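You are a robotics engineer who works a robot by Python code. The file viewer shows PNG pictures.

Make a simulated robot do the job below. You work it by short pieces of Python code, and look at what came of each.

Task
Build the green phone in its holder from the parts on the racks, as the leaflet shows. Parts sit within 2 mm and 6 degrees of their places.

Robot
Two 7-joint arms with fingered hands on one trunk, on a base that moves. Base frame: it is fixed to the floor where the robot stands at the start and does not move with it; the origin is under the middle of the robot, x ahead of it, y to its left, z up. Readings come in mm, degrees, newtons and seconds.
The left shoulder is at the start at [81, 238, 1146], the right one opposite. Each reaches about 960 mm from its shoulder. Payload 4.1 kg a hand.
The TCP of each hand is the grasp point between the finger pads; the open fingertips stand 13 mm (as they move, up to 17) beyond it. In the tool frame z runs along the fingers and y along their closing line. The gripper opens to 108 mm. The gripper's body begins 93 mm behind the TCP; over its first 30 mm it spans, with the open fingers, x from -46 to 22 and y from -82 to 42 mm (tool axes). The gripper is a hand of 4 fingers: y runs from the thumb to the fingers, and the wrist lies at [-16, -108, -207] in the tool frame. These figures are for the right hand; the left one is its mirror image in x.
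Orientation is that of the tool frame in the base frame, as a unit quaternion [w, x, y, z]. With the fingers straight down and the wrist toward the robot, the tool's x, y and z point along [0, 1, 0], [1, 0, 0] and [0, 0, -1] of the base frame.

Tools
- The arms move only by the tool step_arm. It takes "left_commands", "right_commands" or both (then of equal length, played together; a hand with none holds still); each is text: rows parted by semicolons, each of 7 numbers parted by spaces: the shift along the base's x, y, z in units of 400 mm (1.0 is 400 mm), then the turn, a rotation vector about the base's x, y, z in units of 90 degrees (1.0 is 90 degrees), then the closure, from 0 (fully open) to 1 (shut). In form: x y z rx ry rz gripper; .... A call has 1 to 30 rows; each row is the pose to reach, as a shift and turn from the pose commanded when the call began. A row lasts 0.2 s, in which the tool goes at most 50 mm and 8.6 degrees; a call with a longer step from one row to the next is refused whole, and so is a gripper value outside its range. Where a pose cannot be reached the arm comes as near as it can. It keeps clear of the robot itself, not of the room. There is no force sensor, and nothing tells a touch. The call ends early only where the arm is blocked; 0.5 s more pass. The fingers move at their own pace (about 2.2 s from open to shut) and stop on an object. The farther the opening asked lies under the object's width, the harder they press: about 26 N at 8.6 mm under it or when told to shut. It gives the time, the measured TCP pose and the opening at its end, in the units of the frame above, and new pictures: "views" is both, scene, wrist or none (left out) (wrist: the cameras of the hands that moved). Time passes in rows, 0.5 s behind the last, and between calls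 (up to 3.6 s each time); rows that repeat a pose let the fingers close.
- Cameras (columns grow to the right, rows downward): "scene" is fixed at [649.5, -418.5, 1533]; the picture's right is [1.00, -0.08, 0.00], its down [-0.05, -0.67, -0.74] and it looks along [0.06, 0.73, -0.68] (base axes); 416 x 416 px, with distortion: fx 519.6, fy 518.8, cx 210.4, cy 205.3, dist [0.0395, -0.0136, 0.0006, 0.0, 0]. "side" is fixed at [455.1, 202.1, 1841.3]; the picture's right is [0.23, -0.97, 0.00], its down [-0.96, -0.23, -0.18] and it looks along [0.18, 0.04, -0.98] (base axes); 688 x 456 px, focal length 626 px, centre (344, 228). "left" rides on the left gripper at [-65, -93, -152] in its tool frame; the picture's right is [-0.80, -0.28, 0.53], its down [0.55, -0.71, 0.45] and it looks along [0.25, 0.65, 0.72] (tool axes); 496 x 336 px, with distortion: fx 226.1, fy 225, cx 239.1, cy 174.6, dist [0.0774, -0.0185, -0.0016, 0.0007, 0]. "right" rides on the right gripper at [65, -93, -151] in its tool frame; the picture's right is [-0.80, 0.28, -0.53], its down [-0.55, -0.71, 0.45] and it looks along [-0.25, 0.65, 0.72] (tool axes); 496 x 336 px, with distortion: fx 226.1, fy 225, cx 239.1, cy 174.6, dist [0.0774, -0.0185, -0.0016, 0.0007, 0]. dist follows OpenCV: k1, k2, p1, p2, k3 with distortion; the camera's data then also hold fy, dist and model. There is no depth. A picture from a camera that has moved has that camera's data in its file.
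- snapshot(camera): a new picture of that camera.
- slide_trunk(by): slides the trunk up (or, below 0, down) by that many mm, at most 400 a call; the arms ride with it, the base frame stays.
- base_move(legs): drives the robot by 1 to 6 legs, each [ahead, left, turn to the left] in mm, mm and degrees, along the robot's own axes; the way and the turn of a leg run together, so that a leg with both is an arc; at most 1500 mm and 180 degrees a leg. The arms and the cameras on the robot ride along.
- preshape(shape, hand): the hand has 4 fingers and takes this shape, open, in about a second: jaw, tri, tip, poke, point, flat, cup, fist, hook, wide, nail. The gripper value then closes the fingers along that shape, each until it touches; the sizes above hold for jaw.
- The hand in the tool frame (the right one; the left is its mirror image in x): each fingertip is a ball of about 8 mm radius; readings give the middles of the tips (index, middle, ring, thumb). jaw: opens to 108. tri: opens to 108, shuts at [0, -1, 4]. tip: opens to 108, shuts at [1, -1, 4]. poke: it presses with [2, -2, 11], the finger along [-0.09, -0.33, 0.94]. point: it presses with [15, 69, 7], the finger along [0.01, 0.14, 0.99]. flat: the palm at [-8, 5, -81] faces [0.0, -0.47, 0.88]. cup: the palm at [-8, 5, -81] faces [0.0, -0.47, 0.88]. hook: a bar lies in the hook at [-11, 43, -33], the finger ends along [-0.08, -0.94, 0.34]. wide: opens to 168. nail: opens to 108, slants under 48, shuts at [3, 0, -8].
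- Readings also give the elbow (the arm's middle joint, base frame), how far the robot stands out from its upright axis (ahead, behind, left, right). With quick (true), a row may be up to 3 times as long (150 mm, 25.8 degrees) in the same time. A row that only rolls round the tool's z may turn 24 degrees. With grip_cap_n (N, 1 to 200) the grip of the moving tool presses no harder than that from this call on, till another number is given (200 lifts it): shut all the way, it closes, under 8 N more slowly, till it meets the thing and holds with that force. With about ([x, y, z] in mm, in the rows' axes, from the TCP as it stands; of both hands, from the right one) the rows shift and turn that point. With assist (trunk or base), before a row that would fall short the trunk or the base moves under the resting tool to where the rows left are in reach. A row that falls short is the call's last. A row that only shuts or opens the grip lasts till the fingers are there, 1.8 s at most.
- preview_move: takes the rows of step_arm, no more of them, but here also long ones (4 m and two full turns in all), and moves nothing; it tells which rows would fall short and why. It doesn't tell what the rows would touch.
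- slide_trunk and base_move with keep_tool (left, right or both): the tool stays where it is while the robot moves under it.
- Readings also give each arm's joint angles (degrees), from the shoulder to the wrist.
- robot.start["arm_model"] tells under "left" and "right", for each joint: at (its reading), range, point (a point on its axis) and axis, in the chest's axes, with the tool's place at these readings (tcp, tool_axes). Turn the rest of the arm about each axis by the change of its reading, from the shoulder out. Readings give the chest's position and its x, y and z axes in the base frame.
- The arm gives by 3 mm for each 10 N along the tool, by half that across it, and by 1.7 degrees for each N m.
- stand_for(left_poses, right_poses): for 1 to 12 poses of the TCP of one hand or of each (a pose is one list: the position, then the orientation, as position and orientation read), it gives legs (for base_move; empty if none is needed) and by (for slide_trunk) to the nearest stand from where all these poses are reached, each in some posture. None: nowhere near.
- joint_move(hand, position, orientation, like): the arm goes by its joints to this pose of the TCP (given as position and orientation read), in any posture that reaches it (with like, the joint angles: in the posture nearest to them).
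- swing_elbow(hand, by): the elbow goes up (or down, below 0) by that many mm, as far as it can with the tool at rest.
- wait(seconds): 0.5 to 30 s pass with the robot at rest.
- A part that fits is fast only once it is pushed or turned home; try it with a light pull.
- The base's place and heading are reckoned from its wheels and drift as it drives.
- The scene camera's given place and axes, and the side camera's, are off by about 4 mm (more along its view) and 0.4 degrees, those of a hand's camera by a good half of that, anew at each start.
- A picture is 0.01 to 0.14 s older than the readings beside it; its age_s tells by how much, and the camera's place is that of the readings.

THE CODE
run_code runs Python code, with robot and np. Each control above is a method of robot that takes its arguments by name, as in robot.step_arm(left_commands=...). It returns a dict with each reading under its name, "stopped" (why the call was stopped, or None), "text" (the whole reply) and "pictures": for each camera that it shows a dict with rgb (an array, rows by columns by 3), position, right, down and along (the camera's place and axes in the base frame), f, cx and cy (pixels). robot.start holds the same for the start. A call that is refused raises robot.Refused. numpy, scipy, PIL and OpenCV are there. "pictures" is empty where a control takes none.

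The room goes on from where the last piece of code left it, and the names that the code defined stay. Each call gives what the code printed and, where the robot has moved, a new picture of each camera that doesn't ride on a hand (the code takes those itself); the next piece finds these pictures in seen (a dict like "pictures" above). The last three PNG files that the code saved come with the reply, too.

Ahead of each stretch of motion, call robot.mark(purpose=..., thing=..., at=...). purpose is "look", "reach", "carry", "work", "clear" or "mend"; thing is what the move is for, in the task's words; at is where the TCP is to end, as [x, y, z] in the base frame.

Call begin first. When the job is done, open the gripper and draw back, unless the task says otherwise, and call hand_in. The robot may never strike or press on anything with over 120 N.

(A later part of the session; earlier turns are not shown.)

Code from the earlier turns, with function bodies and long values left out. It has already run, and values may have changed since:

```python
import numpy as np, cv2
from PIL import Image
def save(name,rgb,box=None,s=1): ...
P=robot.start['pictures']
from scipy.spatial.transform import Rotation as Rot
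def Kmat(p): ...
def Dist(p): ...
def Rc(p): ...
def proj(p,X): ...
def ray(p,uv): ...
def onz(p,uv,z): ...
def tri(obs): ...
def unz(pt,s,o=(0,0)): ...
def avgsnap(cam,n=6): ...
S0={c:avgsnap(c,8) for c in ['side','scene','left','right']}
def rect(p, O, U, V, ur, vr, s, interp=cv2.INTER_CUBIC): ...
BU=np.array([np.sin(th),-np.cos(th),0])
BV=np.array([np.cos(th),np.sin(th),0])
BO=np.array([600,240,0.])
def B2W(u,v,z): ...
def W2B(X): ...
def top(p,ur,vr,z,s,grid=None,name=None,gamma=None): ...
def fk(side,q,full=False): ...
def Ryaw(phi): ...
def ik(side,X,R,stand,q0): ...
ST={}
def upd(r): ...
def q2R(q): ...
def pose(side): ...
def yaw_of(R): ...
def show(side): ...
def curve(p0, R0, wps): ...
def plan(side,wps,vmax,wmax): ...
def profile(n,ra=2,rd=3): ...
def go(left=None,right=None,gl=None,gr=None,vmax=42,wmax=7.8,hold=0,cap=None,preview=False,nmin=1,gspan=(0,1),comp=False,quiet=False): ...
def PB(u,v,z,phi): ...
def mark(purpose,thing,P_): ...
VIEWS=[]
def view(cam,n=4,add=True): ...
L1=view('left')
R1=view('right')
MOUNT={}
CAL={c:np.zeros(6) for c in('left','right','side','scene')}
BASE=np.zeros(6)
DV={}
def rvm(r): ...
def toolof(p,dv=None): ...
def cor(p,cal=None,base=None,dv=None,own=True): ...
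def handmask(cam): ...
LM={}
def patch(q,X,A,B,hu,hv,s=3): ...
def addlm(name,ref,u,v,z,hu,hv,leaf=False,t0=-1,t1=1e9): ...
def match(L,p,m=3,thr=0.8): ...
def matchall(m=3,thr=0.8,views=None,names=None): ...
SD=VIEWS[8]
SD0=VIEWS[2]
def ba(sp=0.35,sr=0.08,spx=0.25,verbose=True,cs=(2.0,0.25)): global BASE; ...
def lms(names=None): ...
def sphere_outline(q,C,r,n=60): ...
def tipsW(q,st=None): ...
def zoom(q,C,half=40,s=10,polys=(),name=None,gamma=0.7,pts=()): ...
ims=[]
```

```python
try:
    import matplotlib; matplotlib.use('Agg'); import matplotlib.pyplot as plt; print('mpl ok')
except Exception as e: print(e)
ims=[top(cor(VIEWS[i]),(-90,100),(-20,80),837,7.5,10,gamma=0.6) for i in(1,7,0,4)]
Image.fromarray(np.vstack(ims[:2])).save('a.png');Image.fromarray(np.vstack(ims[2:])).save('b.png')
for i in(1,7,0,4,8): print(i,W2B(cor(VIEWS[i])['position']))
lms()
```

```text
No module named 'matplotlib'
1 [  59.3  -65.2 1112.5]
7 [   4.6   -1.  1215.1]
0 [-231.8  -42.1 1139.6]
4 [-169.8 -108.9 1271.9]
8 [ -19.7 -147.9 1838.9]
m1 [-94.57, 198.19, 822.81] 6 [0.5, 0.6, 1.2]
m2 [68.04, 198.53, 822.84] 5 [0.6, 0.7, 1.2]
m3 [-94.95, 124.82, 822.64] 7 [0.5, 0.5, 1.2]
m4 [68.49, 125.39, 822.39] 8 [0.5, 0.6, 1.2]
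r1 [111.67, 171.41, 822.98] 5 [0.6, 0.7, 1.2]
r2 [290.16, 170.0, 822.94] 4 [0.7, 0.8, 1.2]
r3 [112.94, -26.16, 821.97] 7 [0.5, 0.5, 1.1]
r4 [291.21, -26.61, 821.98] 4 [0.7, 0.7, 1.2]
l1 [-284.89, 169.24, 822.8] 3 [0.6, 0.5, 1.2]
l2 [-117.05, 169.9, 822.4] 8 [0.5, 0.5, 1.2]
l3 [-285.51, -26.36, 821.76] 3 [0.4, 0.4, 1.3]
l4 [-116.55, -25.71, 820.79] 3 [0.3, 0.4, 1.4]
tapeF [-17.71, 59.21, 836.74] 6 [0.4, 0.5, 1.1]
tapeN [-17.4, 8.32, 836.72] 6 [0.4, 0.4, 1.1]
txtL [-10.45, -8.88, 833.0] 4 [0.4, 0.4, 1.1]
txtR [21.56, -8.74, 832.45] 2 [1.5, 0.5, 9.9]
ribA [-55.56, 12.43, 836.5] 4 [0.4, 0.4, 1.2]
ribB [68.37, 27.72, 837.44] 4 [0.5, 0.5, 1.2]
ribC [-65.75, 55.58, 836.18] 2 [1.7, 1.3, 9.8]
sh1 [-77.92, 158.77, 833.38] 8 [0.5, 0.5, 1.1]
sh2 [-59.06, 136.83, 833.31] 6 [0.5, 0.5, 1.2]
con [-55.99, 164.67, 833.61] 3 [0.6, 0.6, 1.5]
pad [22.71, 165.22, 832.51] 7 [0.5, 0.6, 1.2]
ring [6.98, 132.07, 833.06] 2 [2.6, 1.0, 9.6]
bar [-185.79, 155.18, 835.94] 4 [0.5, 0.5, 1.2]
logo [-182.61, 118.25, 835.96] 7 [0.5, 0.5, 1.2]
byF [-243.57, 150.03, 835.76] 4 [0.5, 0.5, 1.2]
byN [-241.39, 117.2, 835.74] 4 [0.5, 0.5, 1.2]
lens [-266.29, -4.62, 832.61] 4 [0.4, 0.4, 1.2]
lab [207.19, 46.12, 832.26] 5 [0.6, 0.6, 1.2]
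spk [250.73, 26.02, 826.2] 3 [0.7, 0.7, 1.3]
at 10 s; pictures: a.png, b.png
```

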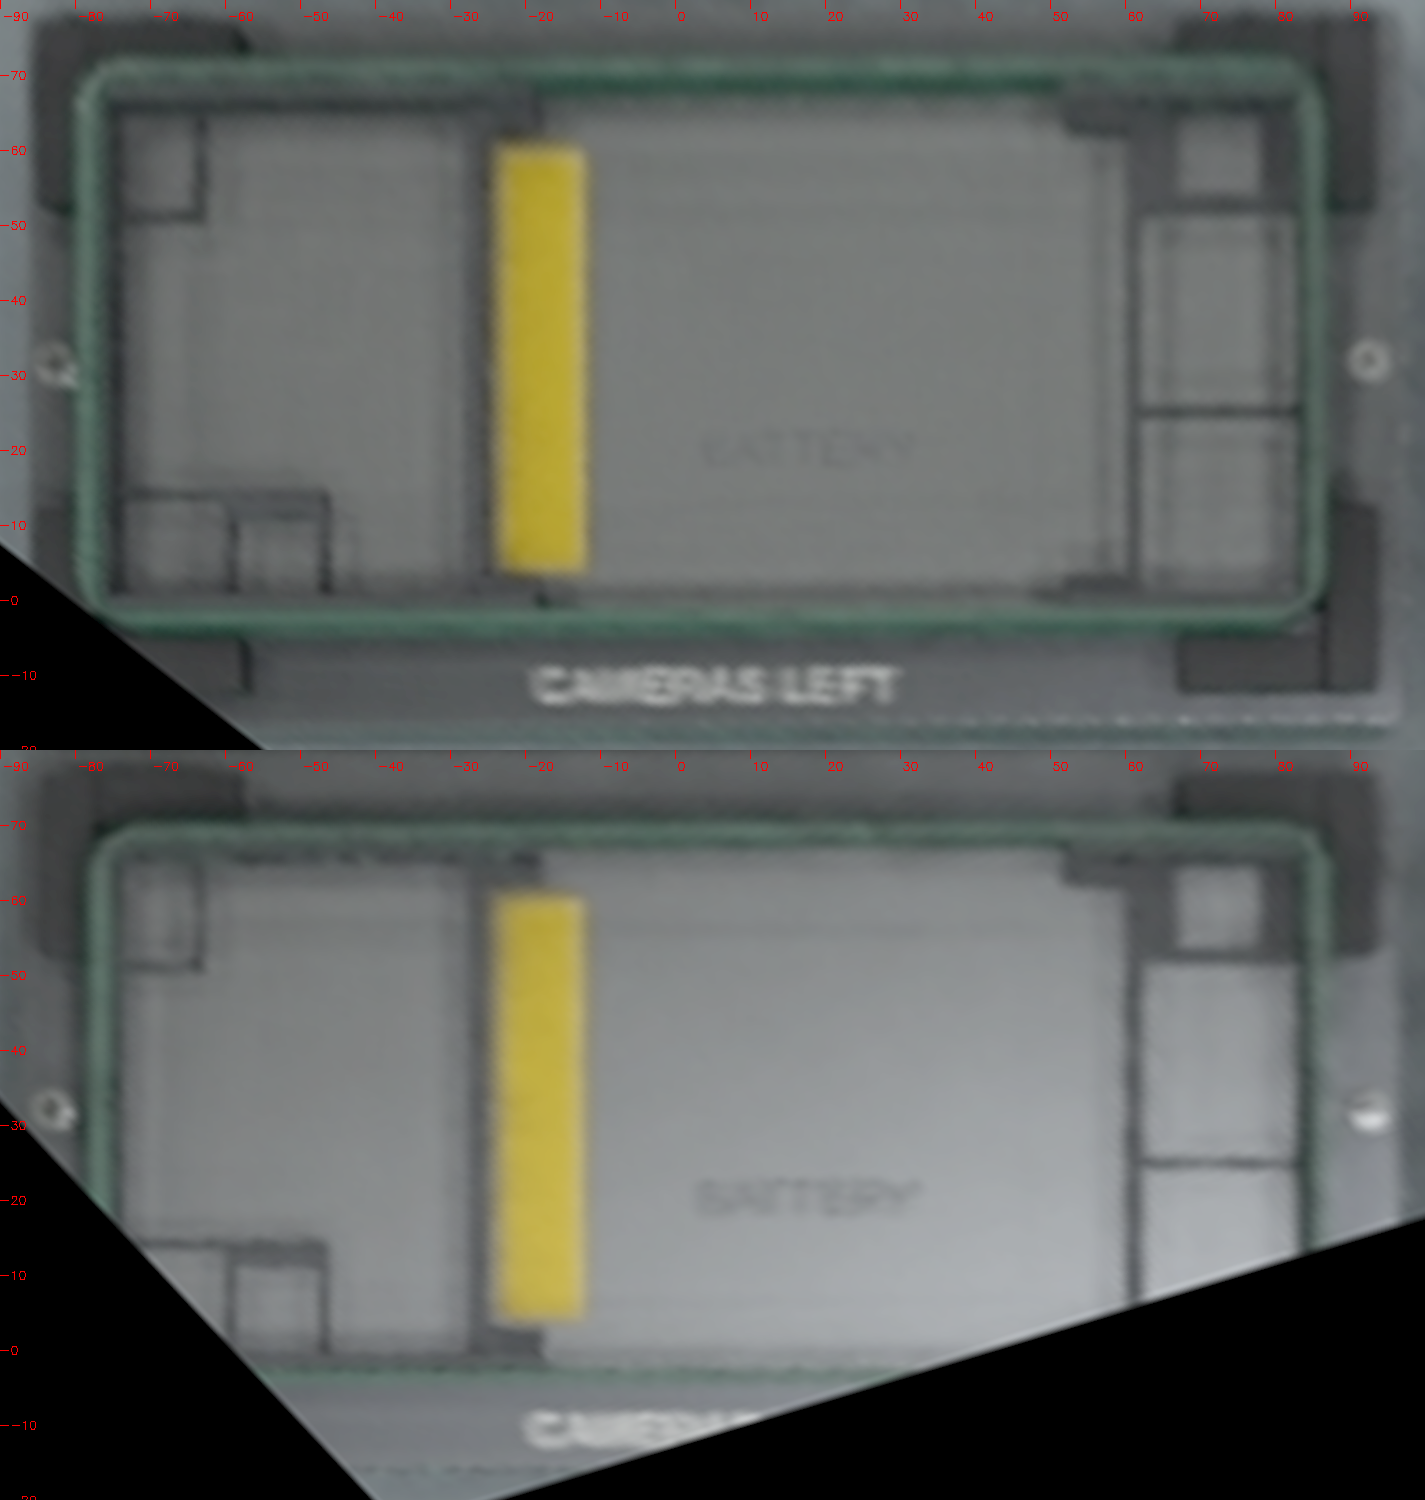

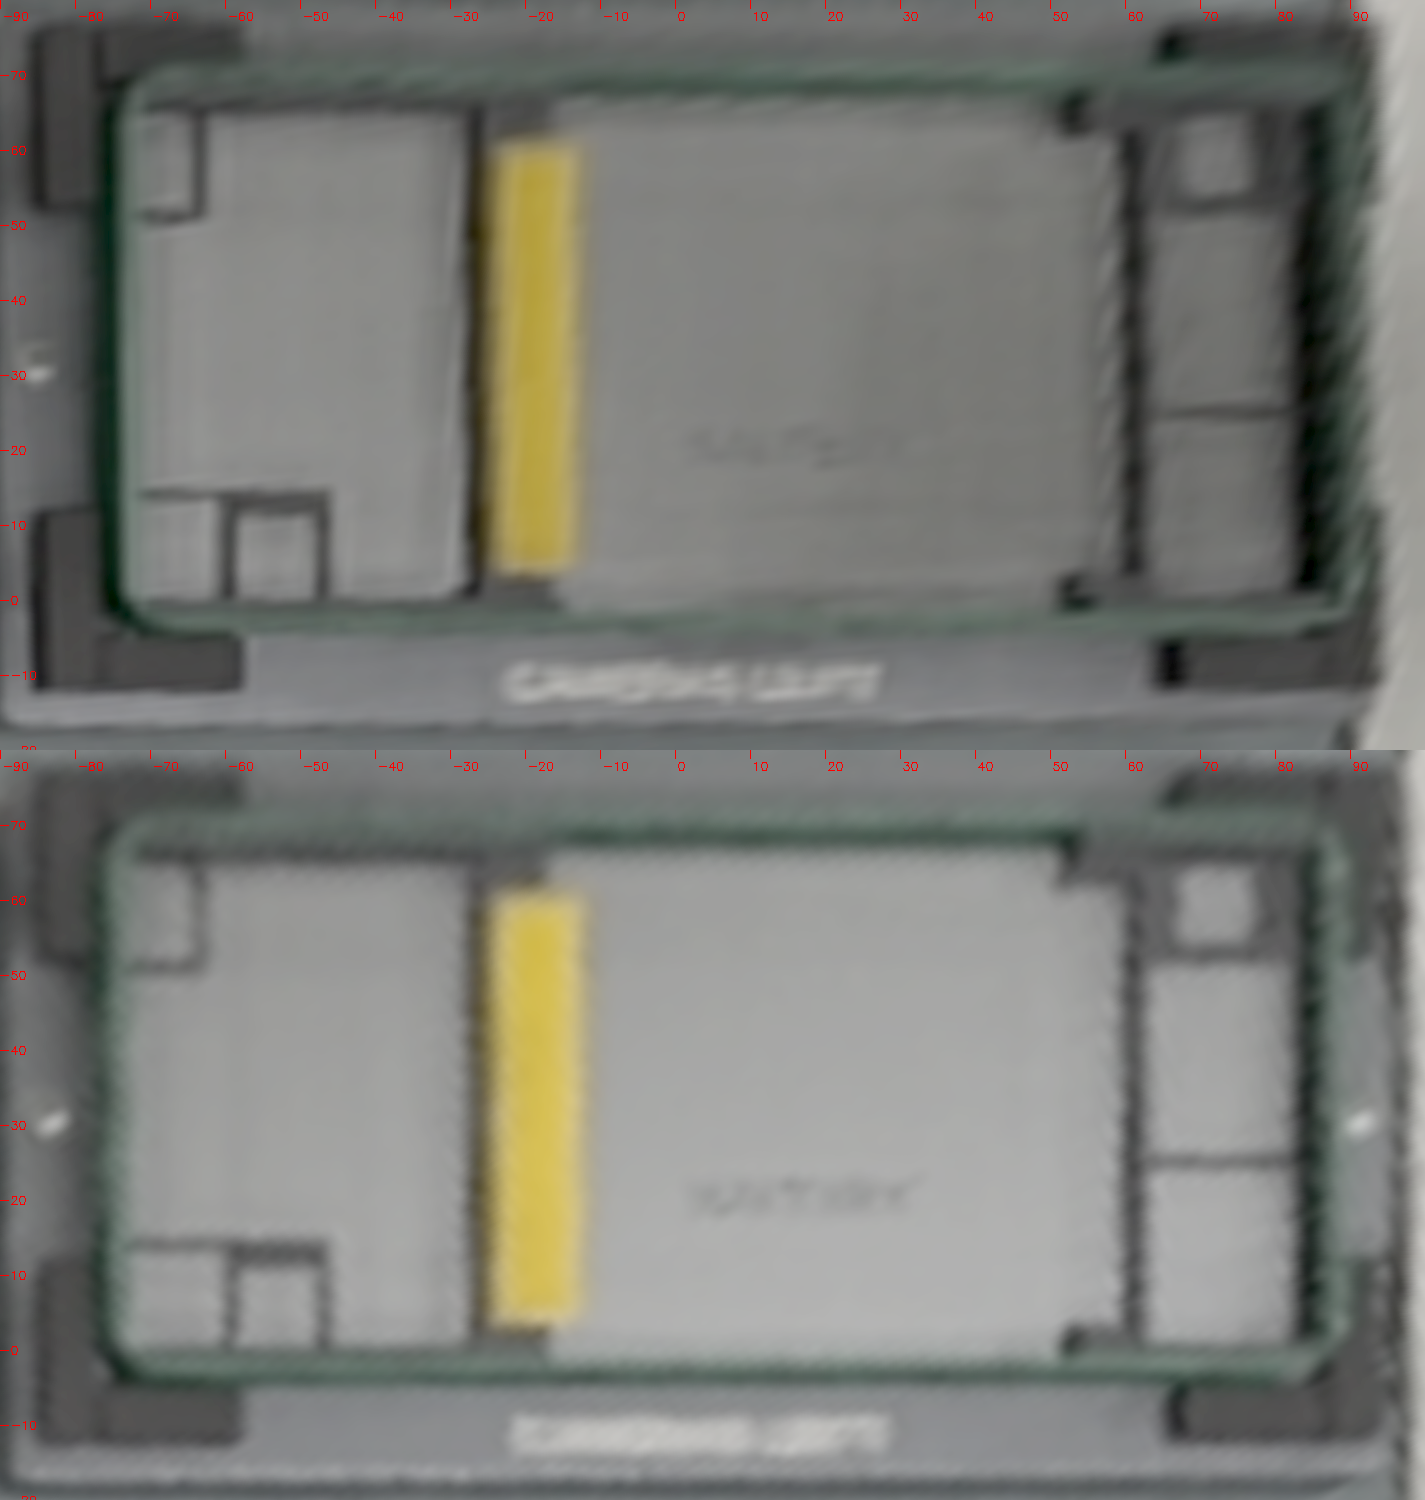

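```python
ims=[top(cor(VIEWS[i]),(-105,-35),(118,202),832,7,10,gamma=0.7) for i in(1,7,0)]
Image.fromarray(np.hstack(ims)).save('a.png')
ims=[top(cor(VIEWS[i]),(125,200),(-25,75),826,6.5,10,gamma=0.7) for i in(1,5,0)]
Image.fromarray(np.hstack(ims)).save('b.png')
```

```text
at 10 s; pictures: a.png, b.png
```

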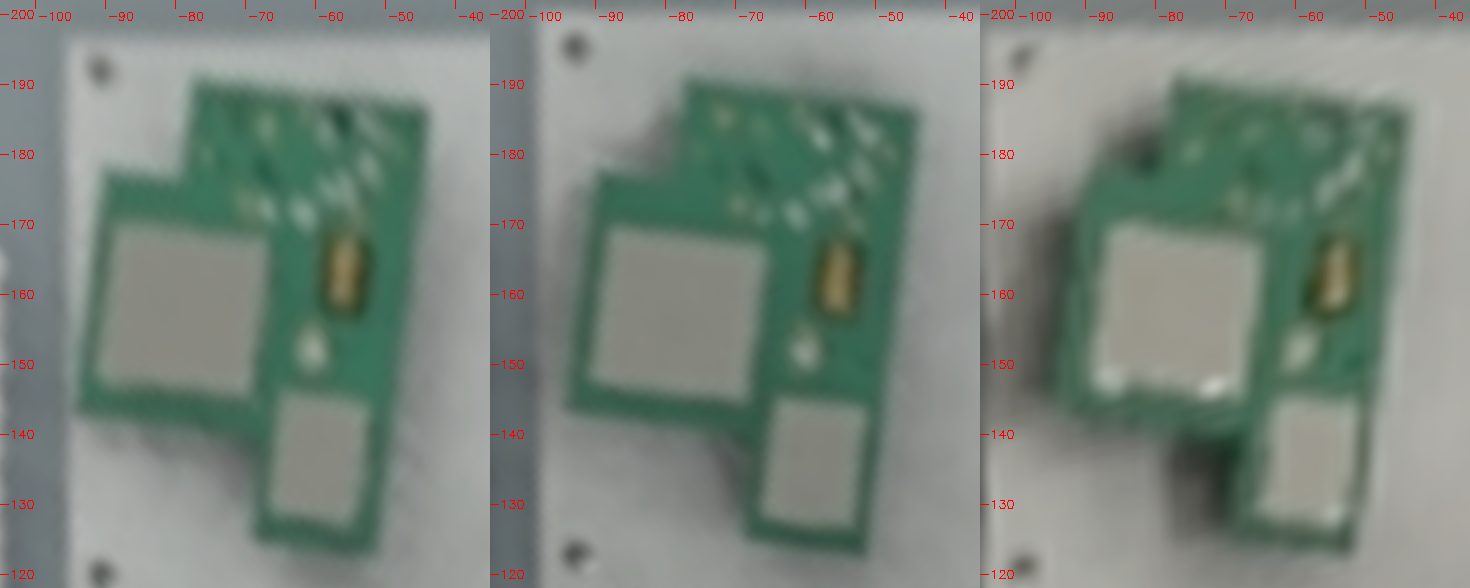

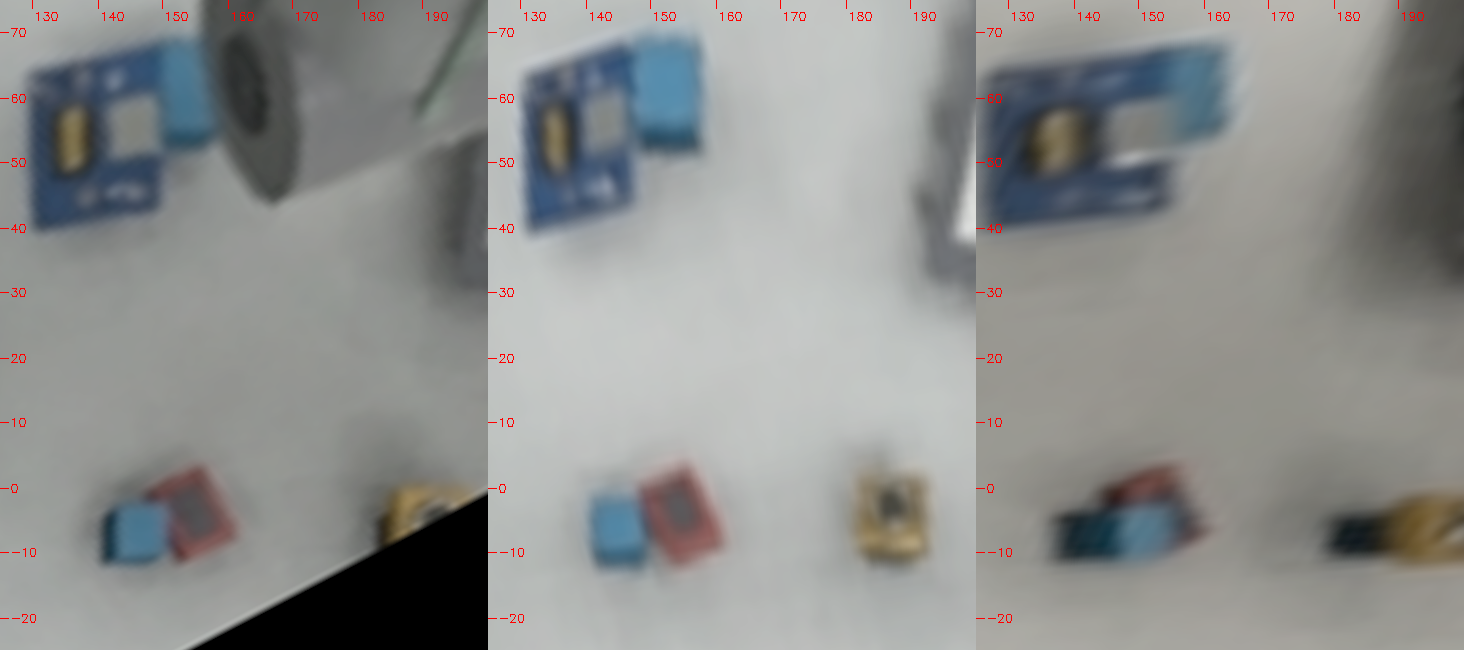

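```python
def snap(cam):
    p=robot.snapshot(camera=cam)['pictures'][cam]; p['cam']=cam; return p
def tool(side): return toolof(snap(side))
def pose(side): return tool(side)
def view(cam,n=4,add=True):
    ps=[snap(cam) for i in range(n+1)]
    if np.abs(ps[0]['position']-ps[-1]['position']).max()>0.15: print('settling',[(W2B(a['position'])-W2B(ps[-1]['position'])).round(1).tolist() for a in ps])
    p=dict(ps[-1]); p['rgb']=np.clip(np.mean([q['rgb'].astype(float) for q in ps[1:]],0)+0.5,0,255).astype(np.uint8)
    p['st']=dict(ST); p['t']=ST['clock']
    if add: p['id']=len(VIEWS); VIEWS.append(p)
    return p
show('left');show('right')
mark('reach','main board',PB(-69.4,159.7,868,-97))
go(left=[PB(-110,135,915,-85),PB(-69.4,159.7,868,-97)],right=[PB(154.3,-4,878,24)],gl=0.5,gr=0.78,comp=True)
L2=view('left');R2=view('right')
show('left');show('right')
save('a.png',L2['rgb'],None,2.5)
save('b.png',R2['rgb'],None,2.5)
```

```text
left B [-202.54, 68.28, 990.44] yaw -50.01 tilt(u,v) -0.08 0.07 | meas-cmd [-2.54, -1.72, 0.44] [0.03, 0.1, -0.01] open 53.7 tips [-0.1, 33.3, -4.8] [3.5, -35.0, -5.9] q [45.0, 59.0, -23.0, 125.0, 78.0, -81.0, 12.0]
right B [107.55, 37.9, 959.72] yaw 10.06 tilt(u,v) 0.18 -0.12 | meas-cmd [-2.45, -2.1, -0.28] [-0.04, -0.21, 0.06] open 22.5 tips [1.6, 19.0, -6.6] [0.3, -19.7, -9.4] q [79.0, 56.0, -63.0, 118.0, -120.0, 82.0, -110.0]
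9 rows; t 12.8
left B [-71.54, 160.59, 867.26] yaw -97.08 tilt(u,v) 0.11 0.16 | meas-cmd [-4.68, -0.83, -0.31] [0.22, 0.06, -0.09] open 53.8 tips [-0.1, 33.3, -4.8] [3.5, -35.0, -5.9] q [59.0, 34.0, -38.0, 84.0, 90.0, -84.0, -47.0]
right B [155.17, -3.42, 876.89] yaw 23.72 tilt(u,v) 0.07 0.10 | meas-cmd [-1.58, -1.52, -1.39] [0.07, -0.24, -0.22] open 22.3 tips [1.5, 19.7, -7.3] [0.3, -19.7, -9.4] q [67.0, 65.0, -66.0, 126.0, -125.0, 66.0, -122.0]
left B [-71.54, 160.59, 867.26] yaw -97.08 tilt(u,v) 0.11 0.16 | meas-cmd [-4.68, -0.83, -0.31] [0.22, 0.06, -0.09] open 53.8 tips [-0.1, 33.3, -4.8] [3.5, -35.0, -5.9] q [59.0, 34.0, -38.0, 84.0, 90.0, -84.0, -47.0]
right B [155.17, -3.42, 876.89] yaw 23.72 tilt(u,v) 0.07 0.10 | meas-cmd [-1.58, -1.52, -1.39] [0.07, -0.24, -0.22] open 22.3 tips [1.5, 19.7, -7.3] [0.3, -19.7, -9.4] q [67.0, 65.0, -66.0, 126.0, -125.0, 66.0, -122.0]
at 13 s; pictures: scene, side, a.png, b.png
```

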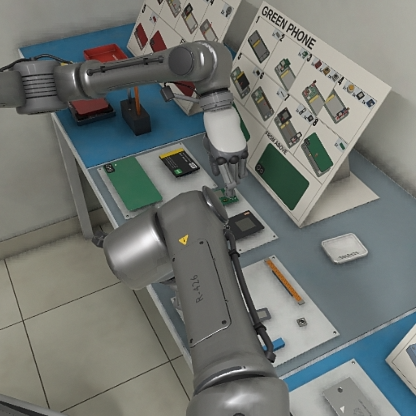

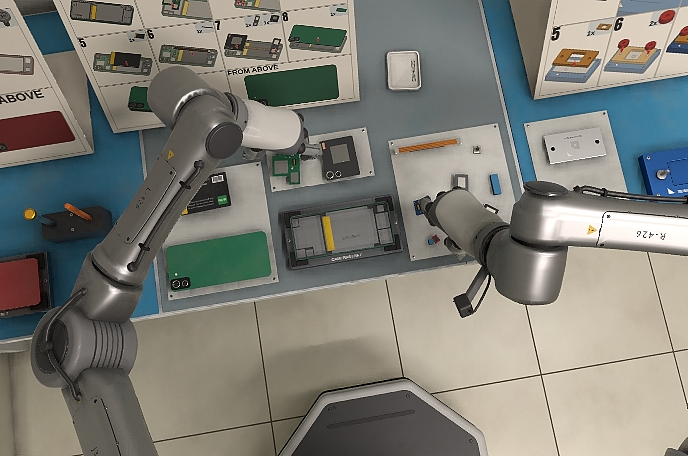

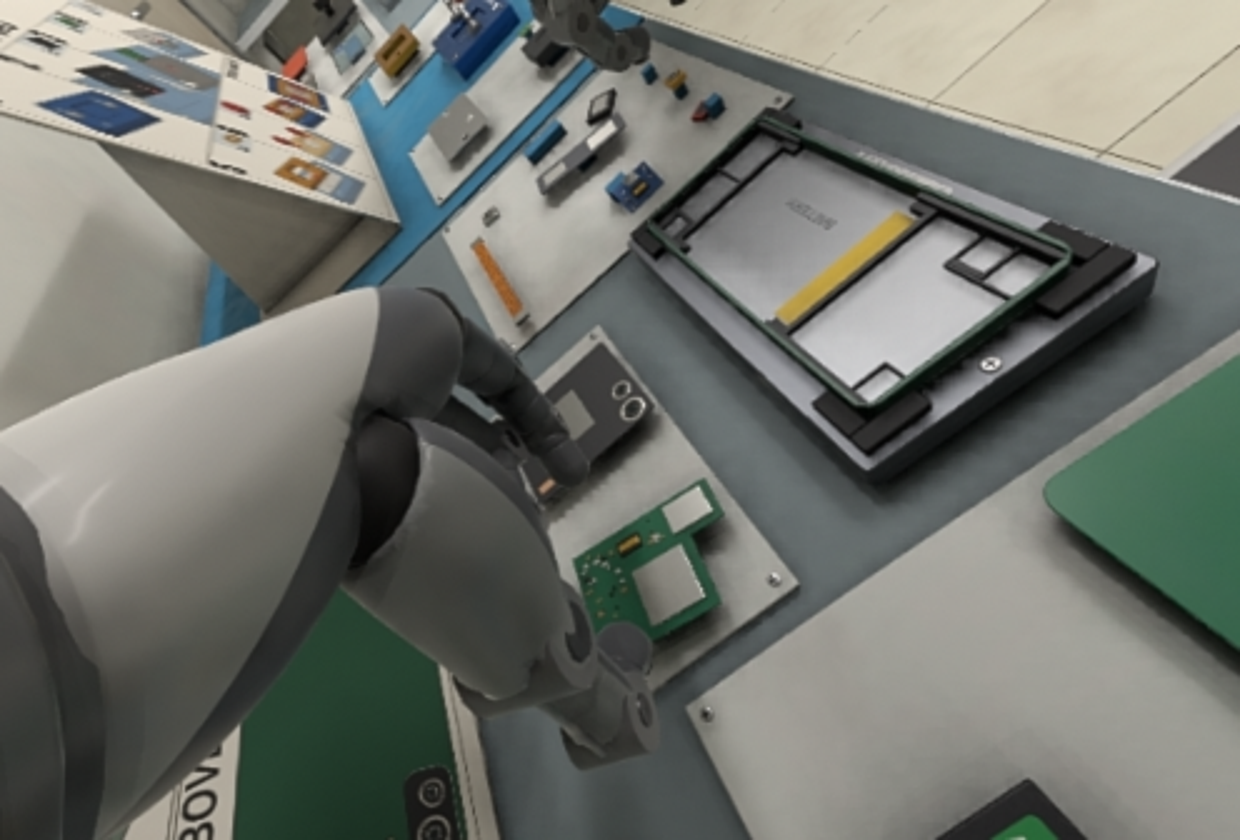

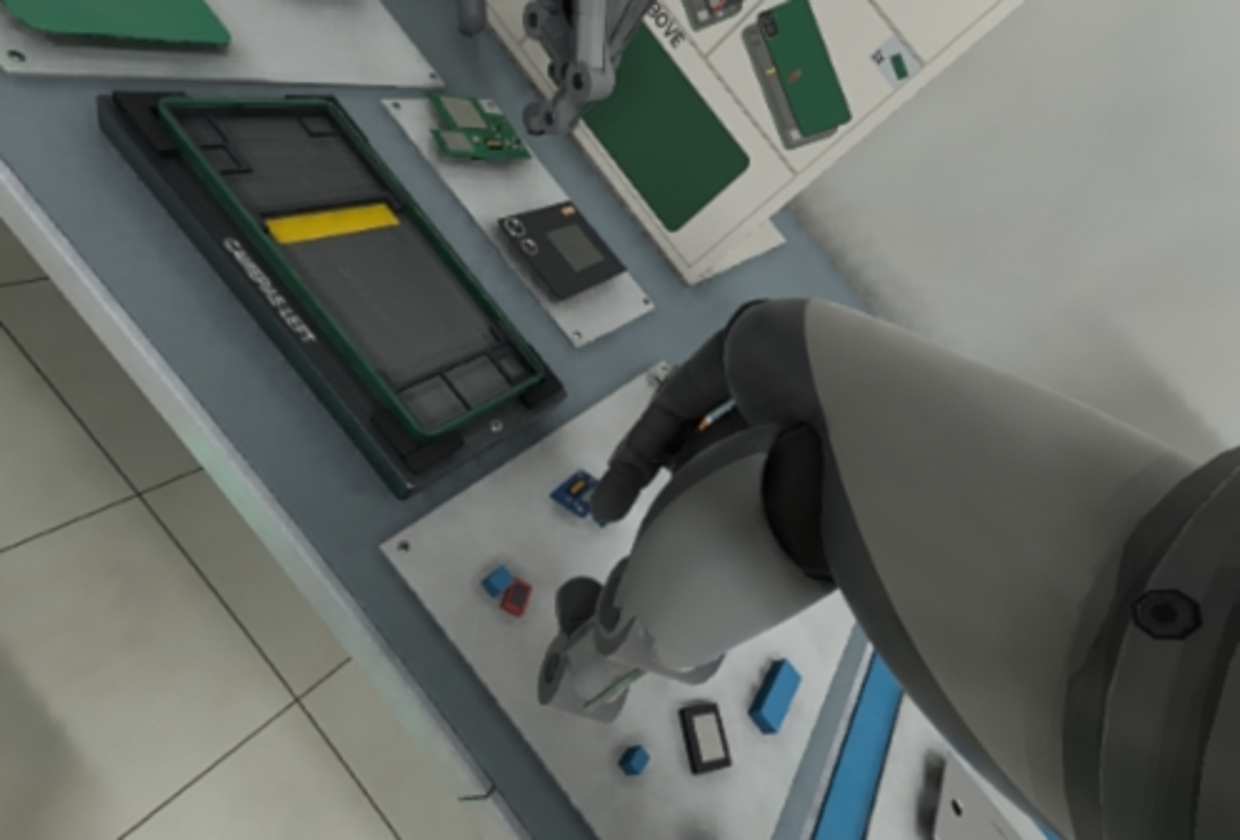

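```python
matchall(m=4,thr=0.75,views=[L2,R2]); ba(sp=0.1,sr=0.02,spx=0.1,verbose=False)
matchall(m=3,thr=0.75); ba(sp=0.1,sr=0.02,spx=0.1); lms(['m1','m3','m4','r3','tapeF','tapeN','sh1','sh2','pad','l2','ribA','ribB','txtL','spk'])
qL,qR=cor(L2),cor(R2)
zoom(qL,B2W(-50,33,838),(85,62),8,name='a.png',gamma=0.6)
zoom(qR,B2W(-40,70,838),(85,55),8,name='b.png',gamma=0.6)
a=zoom(qL,B2W(150,-4,870),(35,22),10,gamma=0.6); b=zoom(qR,B2W(-70,160,865),(35,22),10,gamma=0.6)
c=zoom(qL,B2W(-66,155,832),(35,35),10,gamma=0.7); d=zoom(qR,B2W(154,-4,826),(17.5,17.5),20,gamma=0.7)
Image.fromarray(np.vstack([np.hstack([a,b]),np.hstack([c,d])])).save('c.png')
```

```text
left [-1.36, -2.06, 0.52, 0.2, 0.19, -0.06] [0.34, 0.3, 1.1, 0.05, 0.03, 0.06]
right [1.08, -0.67, -1.09, -0.56, 0.04, -0.18] [0.33, 0.31, 1.09, 0.04, 0.05, 0.06]
side [0.13, -4.08, -2.42, 0.24, 0.04, 0.25] [1.68, 1.31, 1.3, 0.07, 0.09, 0.06]
scene [-0.68, 2.66, -1.49, -0.04, 0.78, 0.01] [1.46, 0.78, 1.74, 0.07, 0.1, 0.06]
base [-1.42, 0.77, -0.02, 0.1, 0.04, 0.08]
view 0 left 16 rms 0.10 med 0.09 [-0.12, 0.04, -0.09, 0.01, 0.03, 0.02]
view 1 right 18 rms 0.12 med 0.09 [0.13, 0.17, -0.2, -0.01, -0.01, -0.02]
view 2 side 28 rms 0.05 med 0.05 
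view 3 scene 18 rms 0.12 med 0.07 
view 4 left 22 rms 0.07 med 0.08 [0.04, 0.02, -0.03, 0.02, -0.0, -0.0]
view 5 right 8 rms 0.07 med 0.07 [-0.04, -0.02, 0.03, 0.0, 0.01, 0.02]
view 6 left 12 rms 0.05 med 0.05 [0.02, -0.02, 0.06, -0.01, -0.02, 0.0]
view 7 right 14 rms 0.07 med 0.07 [-0.04, 0.01, 0.02, 0.01, 0.01, 0.04]
view 8 side 28 rms 0.05 med 0.05 
view 9 left 6 rms 0.21 med 0.14 [0.04, -0.06, 0.06, -0.01, -0.01, -0.02]
view 10 right 11 rms 0.20 med 0.21 [-0.03, -0.15, 0.15, 0.02, -0.01, -0.03]
m1 [-95.38, 198.29, 823.23] 7 [0.3, 0.3, 1.1]
m3 [-95.75, 125.01, 822.46] 10 [0.2, 0.2, 1.1]
m4 [67.73, 125.49, 822.58] 9 [0.2, 0.3, 1.1]
r3 [112.29, -26.06, 821.96] 8 [0.2, 0.2, 1.1]
l2 [-117.87, 170.03, 822.54] 9 [0.3, 0.3, 1.1]
tapeF [-18.29, 59.38, 836.2] 7 [0.2, 0.2, 1.1]
tapeN [-17.84, 8.4, 836.56] 8 [0.2, 0.2, 1.1]
txtL [-10.99, -8.75, 832.79] 6 [0.2, 0.2, 1.1]
ribA [-56.19, 12.4, 836.3] 6 [0.2, 0.2, 1.1]
ribB [67.92, 27.93, 836.75] 6 [0.2, 0.2, 1.1]
sh1 [-78.71, 158.84, 833.65] 9 [0.3, 0.3, 1.1]
sh2 [-59.69, 136.95, 833.18] 9 [0.2, 0.2, 1.1]
pad [22.02, 165.4, 832.53] 8 [0.2, 0.3, 1.1]
spk [250.08, 26.23, 826.0] 3 [0.4, 0.3, 1.4]
at 13 s; pictures: a.png, b.png, c.png
```

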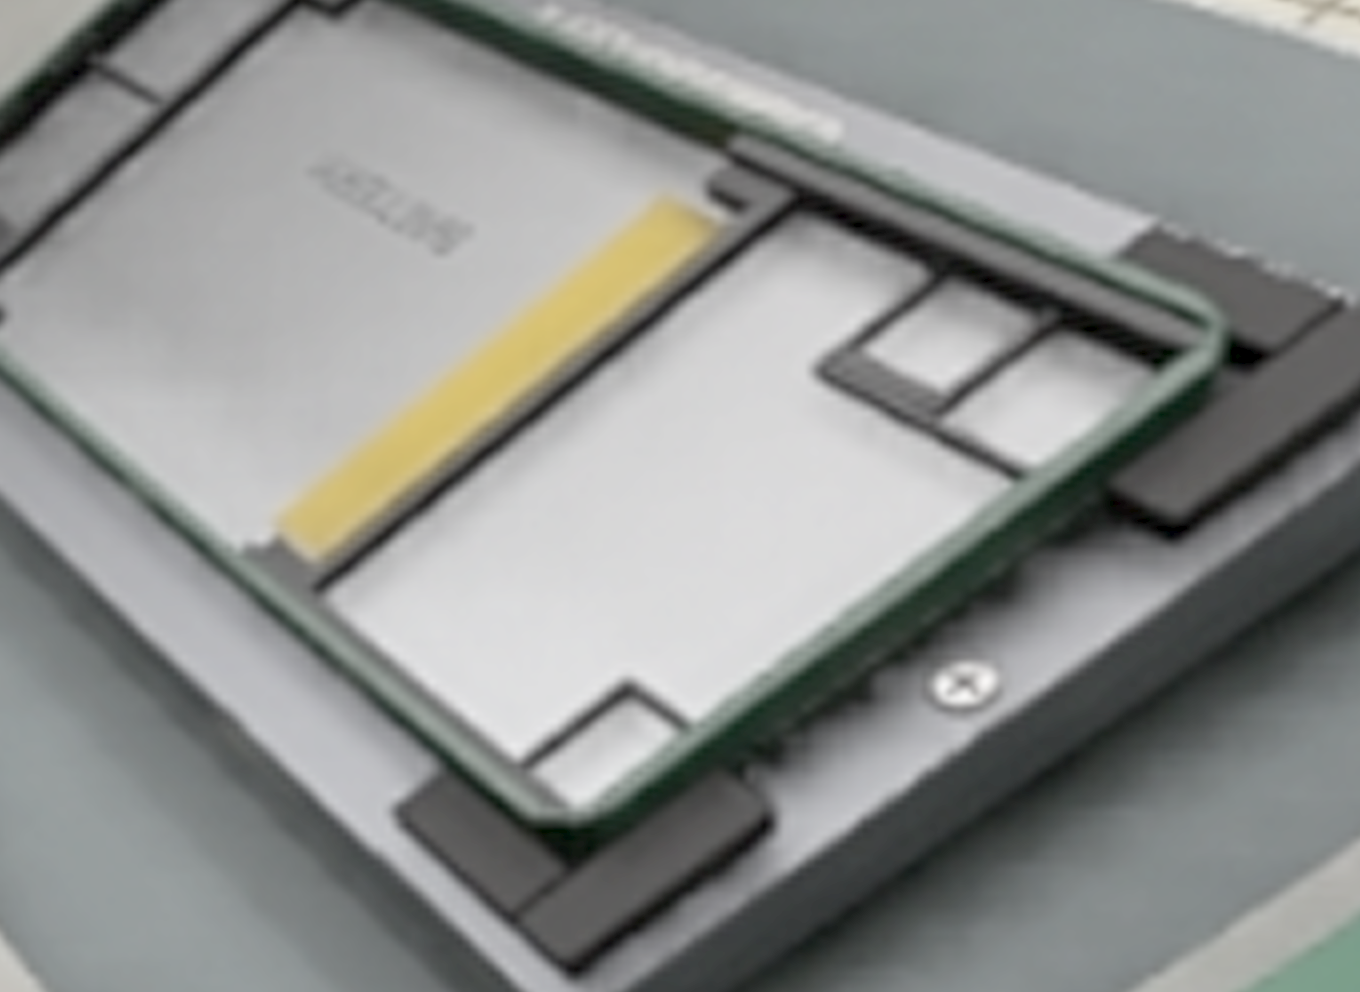

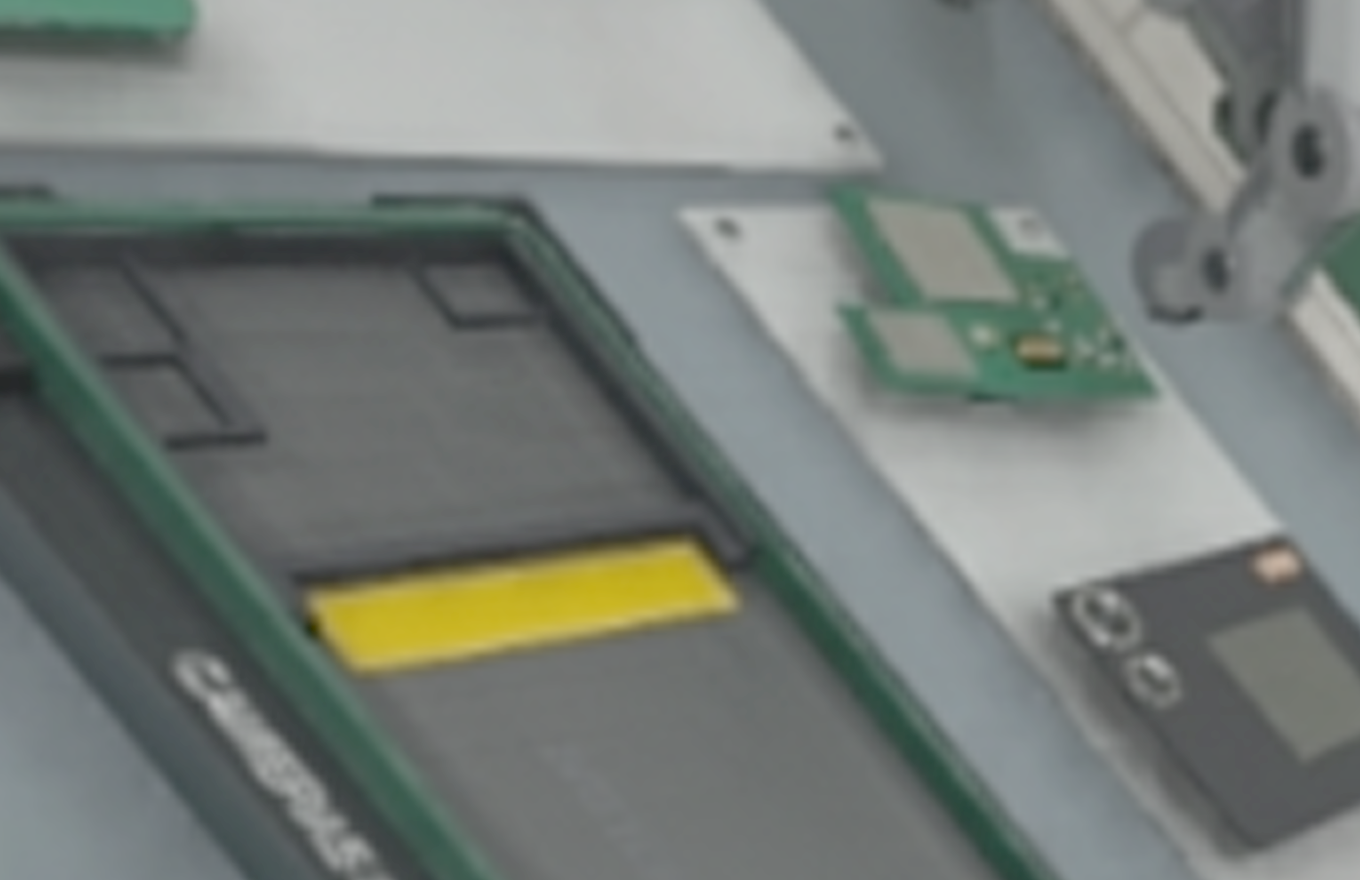

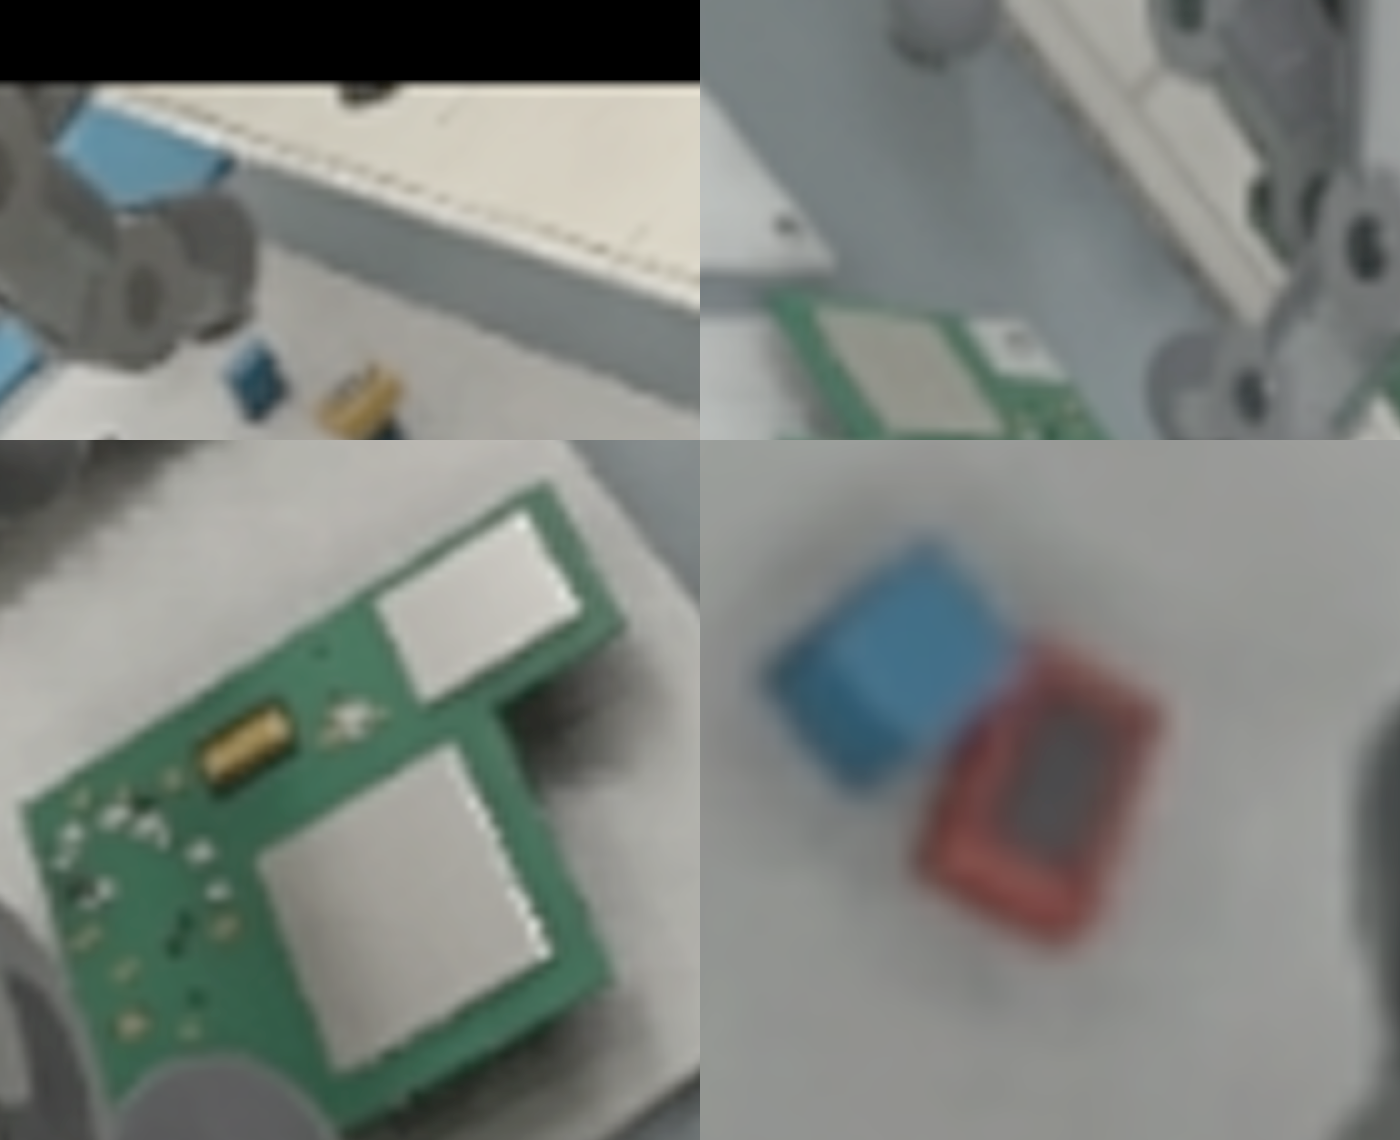

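```python
ZF=836.3
def prof(q,axis,c,rng,z,hw=4,ch=None):
    ts=np.arange(-hw,hw+1e-6,0.05); ls=np.arange(rng[0],rng[1]+1e-6,0.4)
    tt,ll=np.meshgrid(c+ts,ls)
    u,v=(tt,ll) if axis=='u' else (ll,tt)
    X=BO+u[...,None]*BU+v[...,None]*BV+np.array([0,0,z])
    Y=Rc(q)@(X.mean((0,1))-q['position'])
    if Y[2]<50 or np.hypot(Y[0],Y[1])/Y[2]>1.45: return None
    uv=proj(q,X.reshape(-1,3)).reshape(*tt.shape,2).astype(np.float32); H,W=q['rgb'].shape[:2]
    if uv[...,0].min()<1 or uv[...,0].max()>W-2 or uv[...,1].min()<1 or uv[...,1].max()>H-2: return None
    g=q['rgb'].astype(np.float32); g=g.mean(2) if ch is None else g@np.array(ch,np.float32)
    I=cv2.remap(g,uv[...,0],uv[...,1],cv2.INTER_CUBIC).mean(0)
    from scipy.ndimage import gaussian_filter1d
    return c+ts,gaussian_filter1d(I,4)
def line(axis,c,rng,kind,views,z=ZF,hw=3,ch=None,pr=True):
    out=[]
    for i in views:
        q=cor(VIEWS[i]) if np.isscalar(i) else i; r=prof(q,axis,c,rng,z,hw,ch)
        if r is None: continue
        t,I=r; C=W2B(q['position']); k=0 if axis=='u' else 1; sl=(c-C[k])/(C[2]-z)
        if kind=='dark': j=np.argmin(I)
        elif kind=='light': j=np.argmax(I)
        else: j=np.argmax(np.gradient(I)*(1 if kind=='+' else -1))
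        out.append((q.get('id',-1),sl,t[j]))
    out.sort(key=lambda a:a[1])
    if pr: print(axis,c,kind,' '.join('%d:(%.2f) %.2f |'%o for o in out))
    return out
HV=[0,1,4,7,8,9,10]
for a in [('u',-73.5,(18,46),'+'),('u',-28,(18,46),'-'),('u',-63.5,(54,62),'dark'),('u',-59.7,(3,9),'dark'),('u',-47,(3,9),'dark'),('u',-24,(12,52),'+'),('u',60.5,(30,48),'dark'),('u',60,(30,48),'-'),('u',61.5,(30,48),'+'),('u',82.5,(30,48),'-'),('u',82.5,(5,21),'-'),('u',66.3,(55,62),'+'),('u',77.5,(55,62),'-'),
  ('v',65,(-58,-32),'-'),('v',0,(-43,-32),'+'),('v',51,(-71,-66),'dark'),('v',14.3,(-70,-63),'dark'),('v',11.3,(-57,-50),'-'),('v',15,(-57,-50),'+'),('v',25,(65,79),'dark'),('v',52.3,(68,76),'dark'),('v',65,(68,76),'-'),('v',0,(65,79),'+'),('v',3.2,(53,58),'+'),('v',62,(53,58),'-')]:
    line(*a,HV,hw=2.5)
print('rim')
for a in [('u',-76,(15,50)),('u',84.5,(15,50)),('v',68.5,(-50,-25)),('v',68.5,(25,50)),('v',-3.3,(-50,-25)),('v',-3.3,(25,50))]:
    line(*a,'light',HV,z=842,hw=3,ch=[-0.5,1,0])
```

```text
u -73.5 + 10:(-1.07) -73.50 | 1:(-0.48) -74.20 | 8:(-0.06) -74.05 | 4:(0.22) -75.45 | 0:(0.52) -74.05 | 9:(0.55) -71.70 |
u -28 - 10:(-0.84) -27.50 | 1:(-0.32) -28.95 | 7:(-0.09) -28.30 | 8:(-0.01) -28.00 | 4:(0.33) -28.35 | 0:(0.67) -28.35 | 9:(0.80) -28.40 |
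u -63.5 dark 10:(-1.02) -64.20 | 1:(-0.45) -64.15 | 7:(-0.18) -64.10 | 8:(-0.05) -64.05 | 4:(0.24) -63.90 | 0:(0.56) -63.75 | 9:(0.61) -63.90 |
u -59.7 dark 10:(-1.00) -59.70 | 1:(-0.43) -59.80 | 8:(-0.04) -60.10 | 4:(0.25) -59.55 | 0:(0.57) -59.85 | 9:(0.63) -59.95 |
u -47 dark 10:(-0.93) -47.30 | 1:(-0.39) -47.40 | 7:(-0.14) -47.45 | 8:(-0.03) -47.35 | 4:(0.28) -47.25 | 0:(0.61) -47.25 | 9:(0.70) -47.30 |
u -24 + 10:(-0.82) -24.05 | 1:(-0.30) -24.80 | 7:(-0.08) -25.25 | 8:(-0.01) -25.65 | 4:(0.33) -24.55 | 0:(0.69) -24.60 | 9:(0.82) -23.55 |
u 60.5 dark 10:(-0.38) 60.65 | 1:(0.00) 60.60 | 8:(0.08) 60.65 | 7:(0.15) 60.55 | 4:(0.53) 60.80 | 0:(0.96) 61.05 | 9:(1.29) 61.00 |
u 60 - 10:(-0.38) 58.45 | 1:(0.00) 59.50 | 8:(0.08) 59.50 | 7:(0.15) 59.35 | 4:(0.53) 59.20 | 0:(0.96) 59.30 | 9:(1.29) 59.05 |
u 61.5 + 10:(-0.37) 61.70 | 1:(0.01) 61.65 | 8:(0.08) 61.75 | 7:(0.15) 61.80 | 4:(0.53) 62.45 | 0:(0.97) 62.95 | 9:(1.30) 62.90 |
u 82.5 - 10:(-0.26) 83.60 | 1:(0.08) 82.20 | 8:(0.10) 82.05 | 7:(0.21) 82.15 | 4:(0.58) 82.10 | 0:(1.04) 81.80 | 9:(1.41) 81.70 |
u 82.5 - 10:(-0.26) 83.65 | 1:(0.08) 82.20 | 8:(0.10) 82.25 | 4:(0.58) 82.25 | 0:(1.04) 81.95 | 9:(1.41) 81.70 |
u 66.3 + 10:(-0.35) 66.80 | 1:(0.02) 66.80 | 8:(0.08) 66.55 | 7:(0.16) 66.70 | 4:(0.54) 66.95 | 0:(0.98) 67.75 | 9:(1.33) 67.80 |
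u 77.5 - 10:(-0.29) 76.70 | 1:(0.07) 77.40 | 8:(0.10) 77.25 | 7:(0.19) 77.25 | 4:(0.57) 76.50 | 0:(1.02) 76.55 | 9:(1.39) 76.50 |
v 65 - 9:(-0.23) 64.10 | 7:(0.18) 64.85 | 8:(0.21) 64.95 | 0:(0.35) 65.00 | 4:(0.40) 64.95 | 1:(0.47) 65.00 | 10:(0.93) 64.65 |
v 0 + 9:(-0.59) 0.20 | 7:(0.01) -0.10 | 0:(0.14) 0.35 | 8:(0.15) 0.45 | 1:(0.24) 1.65 | 4:(0.25) 0.90 | 10:(0.60) -0.55 |
v 51 dark 9:(-0.31) 51.15 | 7:(0.14) 51.20 | 8:(0.20) 51.00 | 0:(0.31) 51.35 | 4:(0.37) 51.35 | 1:(0.42) 51.40 | 10:(0.86) 51.30 |
v 14.3 dark 9:(-0.51) 14.20 | 8:(0.16) 14.25 | 0:(0.19) 14.20 | 4:(0.28) 14.20 | 1:(0.29) 14.10 | 10:(0.67) 14.15 |
v 11.3 - 9:(-0.53) 10.50 | 7:(0.04) 11.00 | 8:(0.16) 11.00 | 0:(0.18) 11.30 | 4:(0.28) 10.95 | 1:(0.28) 10.70 | 10:(0.66) 10.70 |
v 15 + 9:(-0.51) 15.05 | 7:(0.04) 14.85 | 8:(0.16) 14.90 | 0:(0.19) 14.90 | 4:(0.29) 15.00 | 1:(0.29) 15.15 | 10:(0.67) 12.85 |
v 25 dark 9:(-0.45) 25.35 | 7:(0.07) 25.15 | 8:(0.17) 25.30 | 0:(0.22) 25.25 | 4:(0.31) 25.40 | 1:(0.33) 25.30 | 10:(0.73) 25.60 |
v 52.3 dark 9:(-0.30) 53.15 | 7:(0.14) 52.85 | 8:(0.20) 52.85 | 0:(0.31) 53.10 | 4:(0.37) 53.25 | 1:(0.43) 52.95 | 10:(0.87) 53.00 |
v 65 - 9:(-0.23) 64.35 | 7:(0.18) 64.55 | 8:(0.21) 64.75 | 0:(0.35) 64.80 | 4:(0.40) 64.85 | 1:(0.47) 64.70 | 10:(0.93) 64.30 |
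v 0 + 9:(-0.59) 0.60 | 0:(0.14) 1.05 | 8:(0.15) 0.70 | 1:(0.24) -2.20 | 4:(0.25) 1.35 | 10:(0.60) -0.20 |
v 3.2 + 9:(-0.57) 3.80 | 0:(0.15) 3.95 | 8:(0.15) 3.65 | 1:(0.25) 3.75 | 4:(0.26) 3.80 | 10:(0.61) 4.85 |
v 62 - 9:(-0.25) 61.80 | 7:(0.17) 61.80 | 8:(0.21) 61.30 | 0:(0.34) 62.00 | 4:(0.39) 62.10 | 1:(0.46) 61.95 | 10:(0.92) 61.95 |
rim
u -76 light 10:(-1.12) -76.85 | 1:(-0.50) -76.50 | 8:(-0.06) -73.00 | 4:(0.22) -73.00 | 0:(0.52) -73.45 | 9:(0.55) -73.85 |
u 84.5 light 10:(-0.26) 84.00 | 1:(0.09) 84.45 | 8:(0.10) 84.85 | 4:(0.59) 86.85 | 0:(1.06) 87.50 | 9:(1.47) 87.50 |
v 68.5 light 9:(-0.22) 68.05 | 7:(0.19) 68.10 | 8:(0.22) 68.20 | 0:(0.37) 68.70 | 4:(0.41) 69.35 | 1:(0.50) 68.50 | 10:(0.98) 71.50 |
v 68.5 light 9:(-0.22) 66.80 | 7:(0.19) 68.45 | 8:(0.22) 65.50 | 0:(0.37) 69.05 | 4:(0.41) 69.60 | 1:(0.50) 68.65 | 10:(0.98) 71.50 |
v -3.3 light 9:(-0.63) -5.35 | 7:(-0.00) -3.75 | 0:(0.13) -6.30 | 8:(0.15) -3.30 | 1:(0.23) -3.65 | 4:(0.25) -3.25 | 10:(0.60) -3.10 |
v -3.3 light 9:(-0.63) -4.65 | 0:(0.13) -3.20 | 8:(0.15) -0.95 | 1:(0.23) -3.25 | 4:(0.25) -0.30 | 10:(0.60) -2.80 |
at 13 s; pictures: none, as the robot has not moved
```

```python
def tipsof(side,q_own,st=None,off=np.zeros(3)):
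    t,R=q_own['tool']; f=np.array((st or q_own['st'])[side+'_fingertips'])+off; return t+f@R.T
TL=tipsof('left',qL); TR_=tipsof('right',qR)
print(W2B(TL),W2B(TR_))
def tipsheet(items,name,half=16,s=14):
    ims=[zoom(q,C,half,s,[sphere_outline(q,C,8)],gamma=0.55,pts=[C]) for q,C in items]
    n=(len(ims)+1)//2
    if len(ims)%2: ims.append(ims[0]*0)
    Image.fromarray(np.vstack([np.hstack(ims[:n]),np.hstack(ims[n:])])).save(name)
tipsheet([(qL,TL[0]),(qL,TL[3]),(qR,TL[0]),(qR,TR_[0]),(qR,TR_[3]),(qL,TR_[0])],'a.png')
```

```text
[[ -38.4  156.4  872. ]
 [ -73.9  170.5  918.8]
 [ -75.7  188.3  926.9]
 [-105.7  168.4  873.3]] [[146.   14.  884.4]
 [164.8  -3.9 927.8]
 [183.1   1.1 936.9]
 [163.  -21.6 886.4]]
at 13 s; pictures: a.png
```

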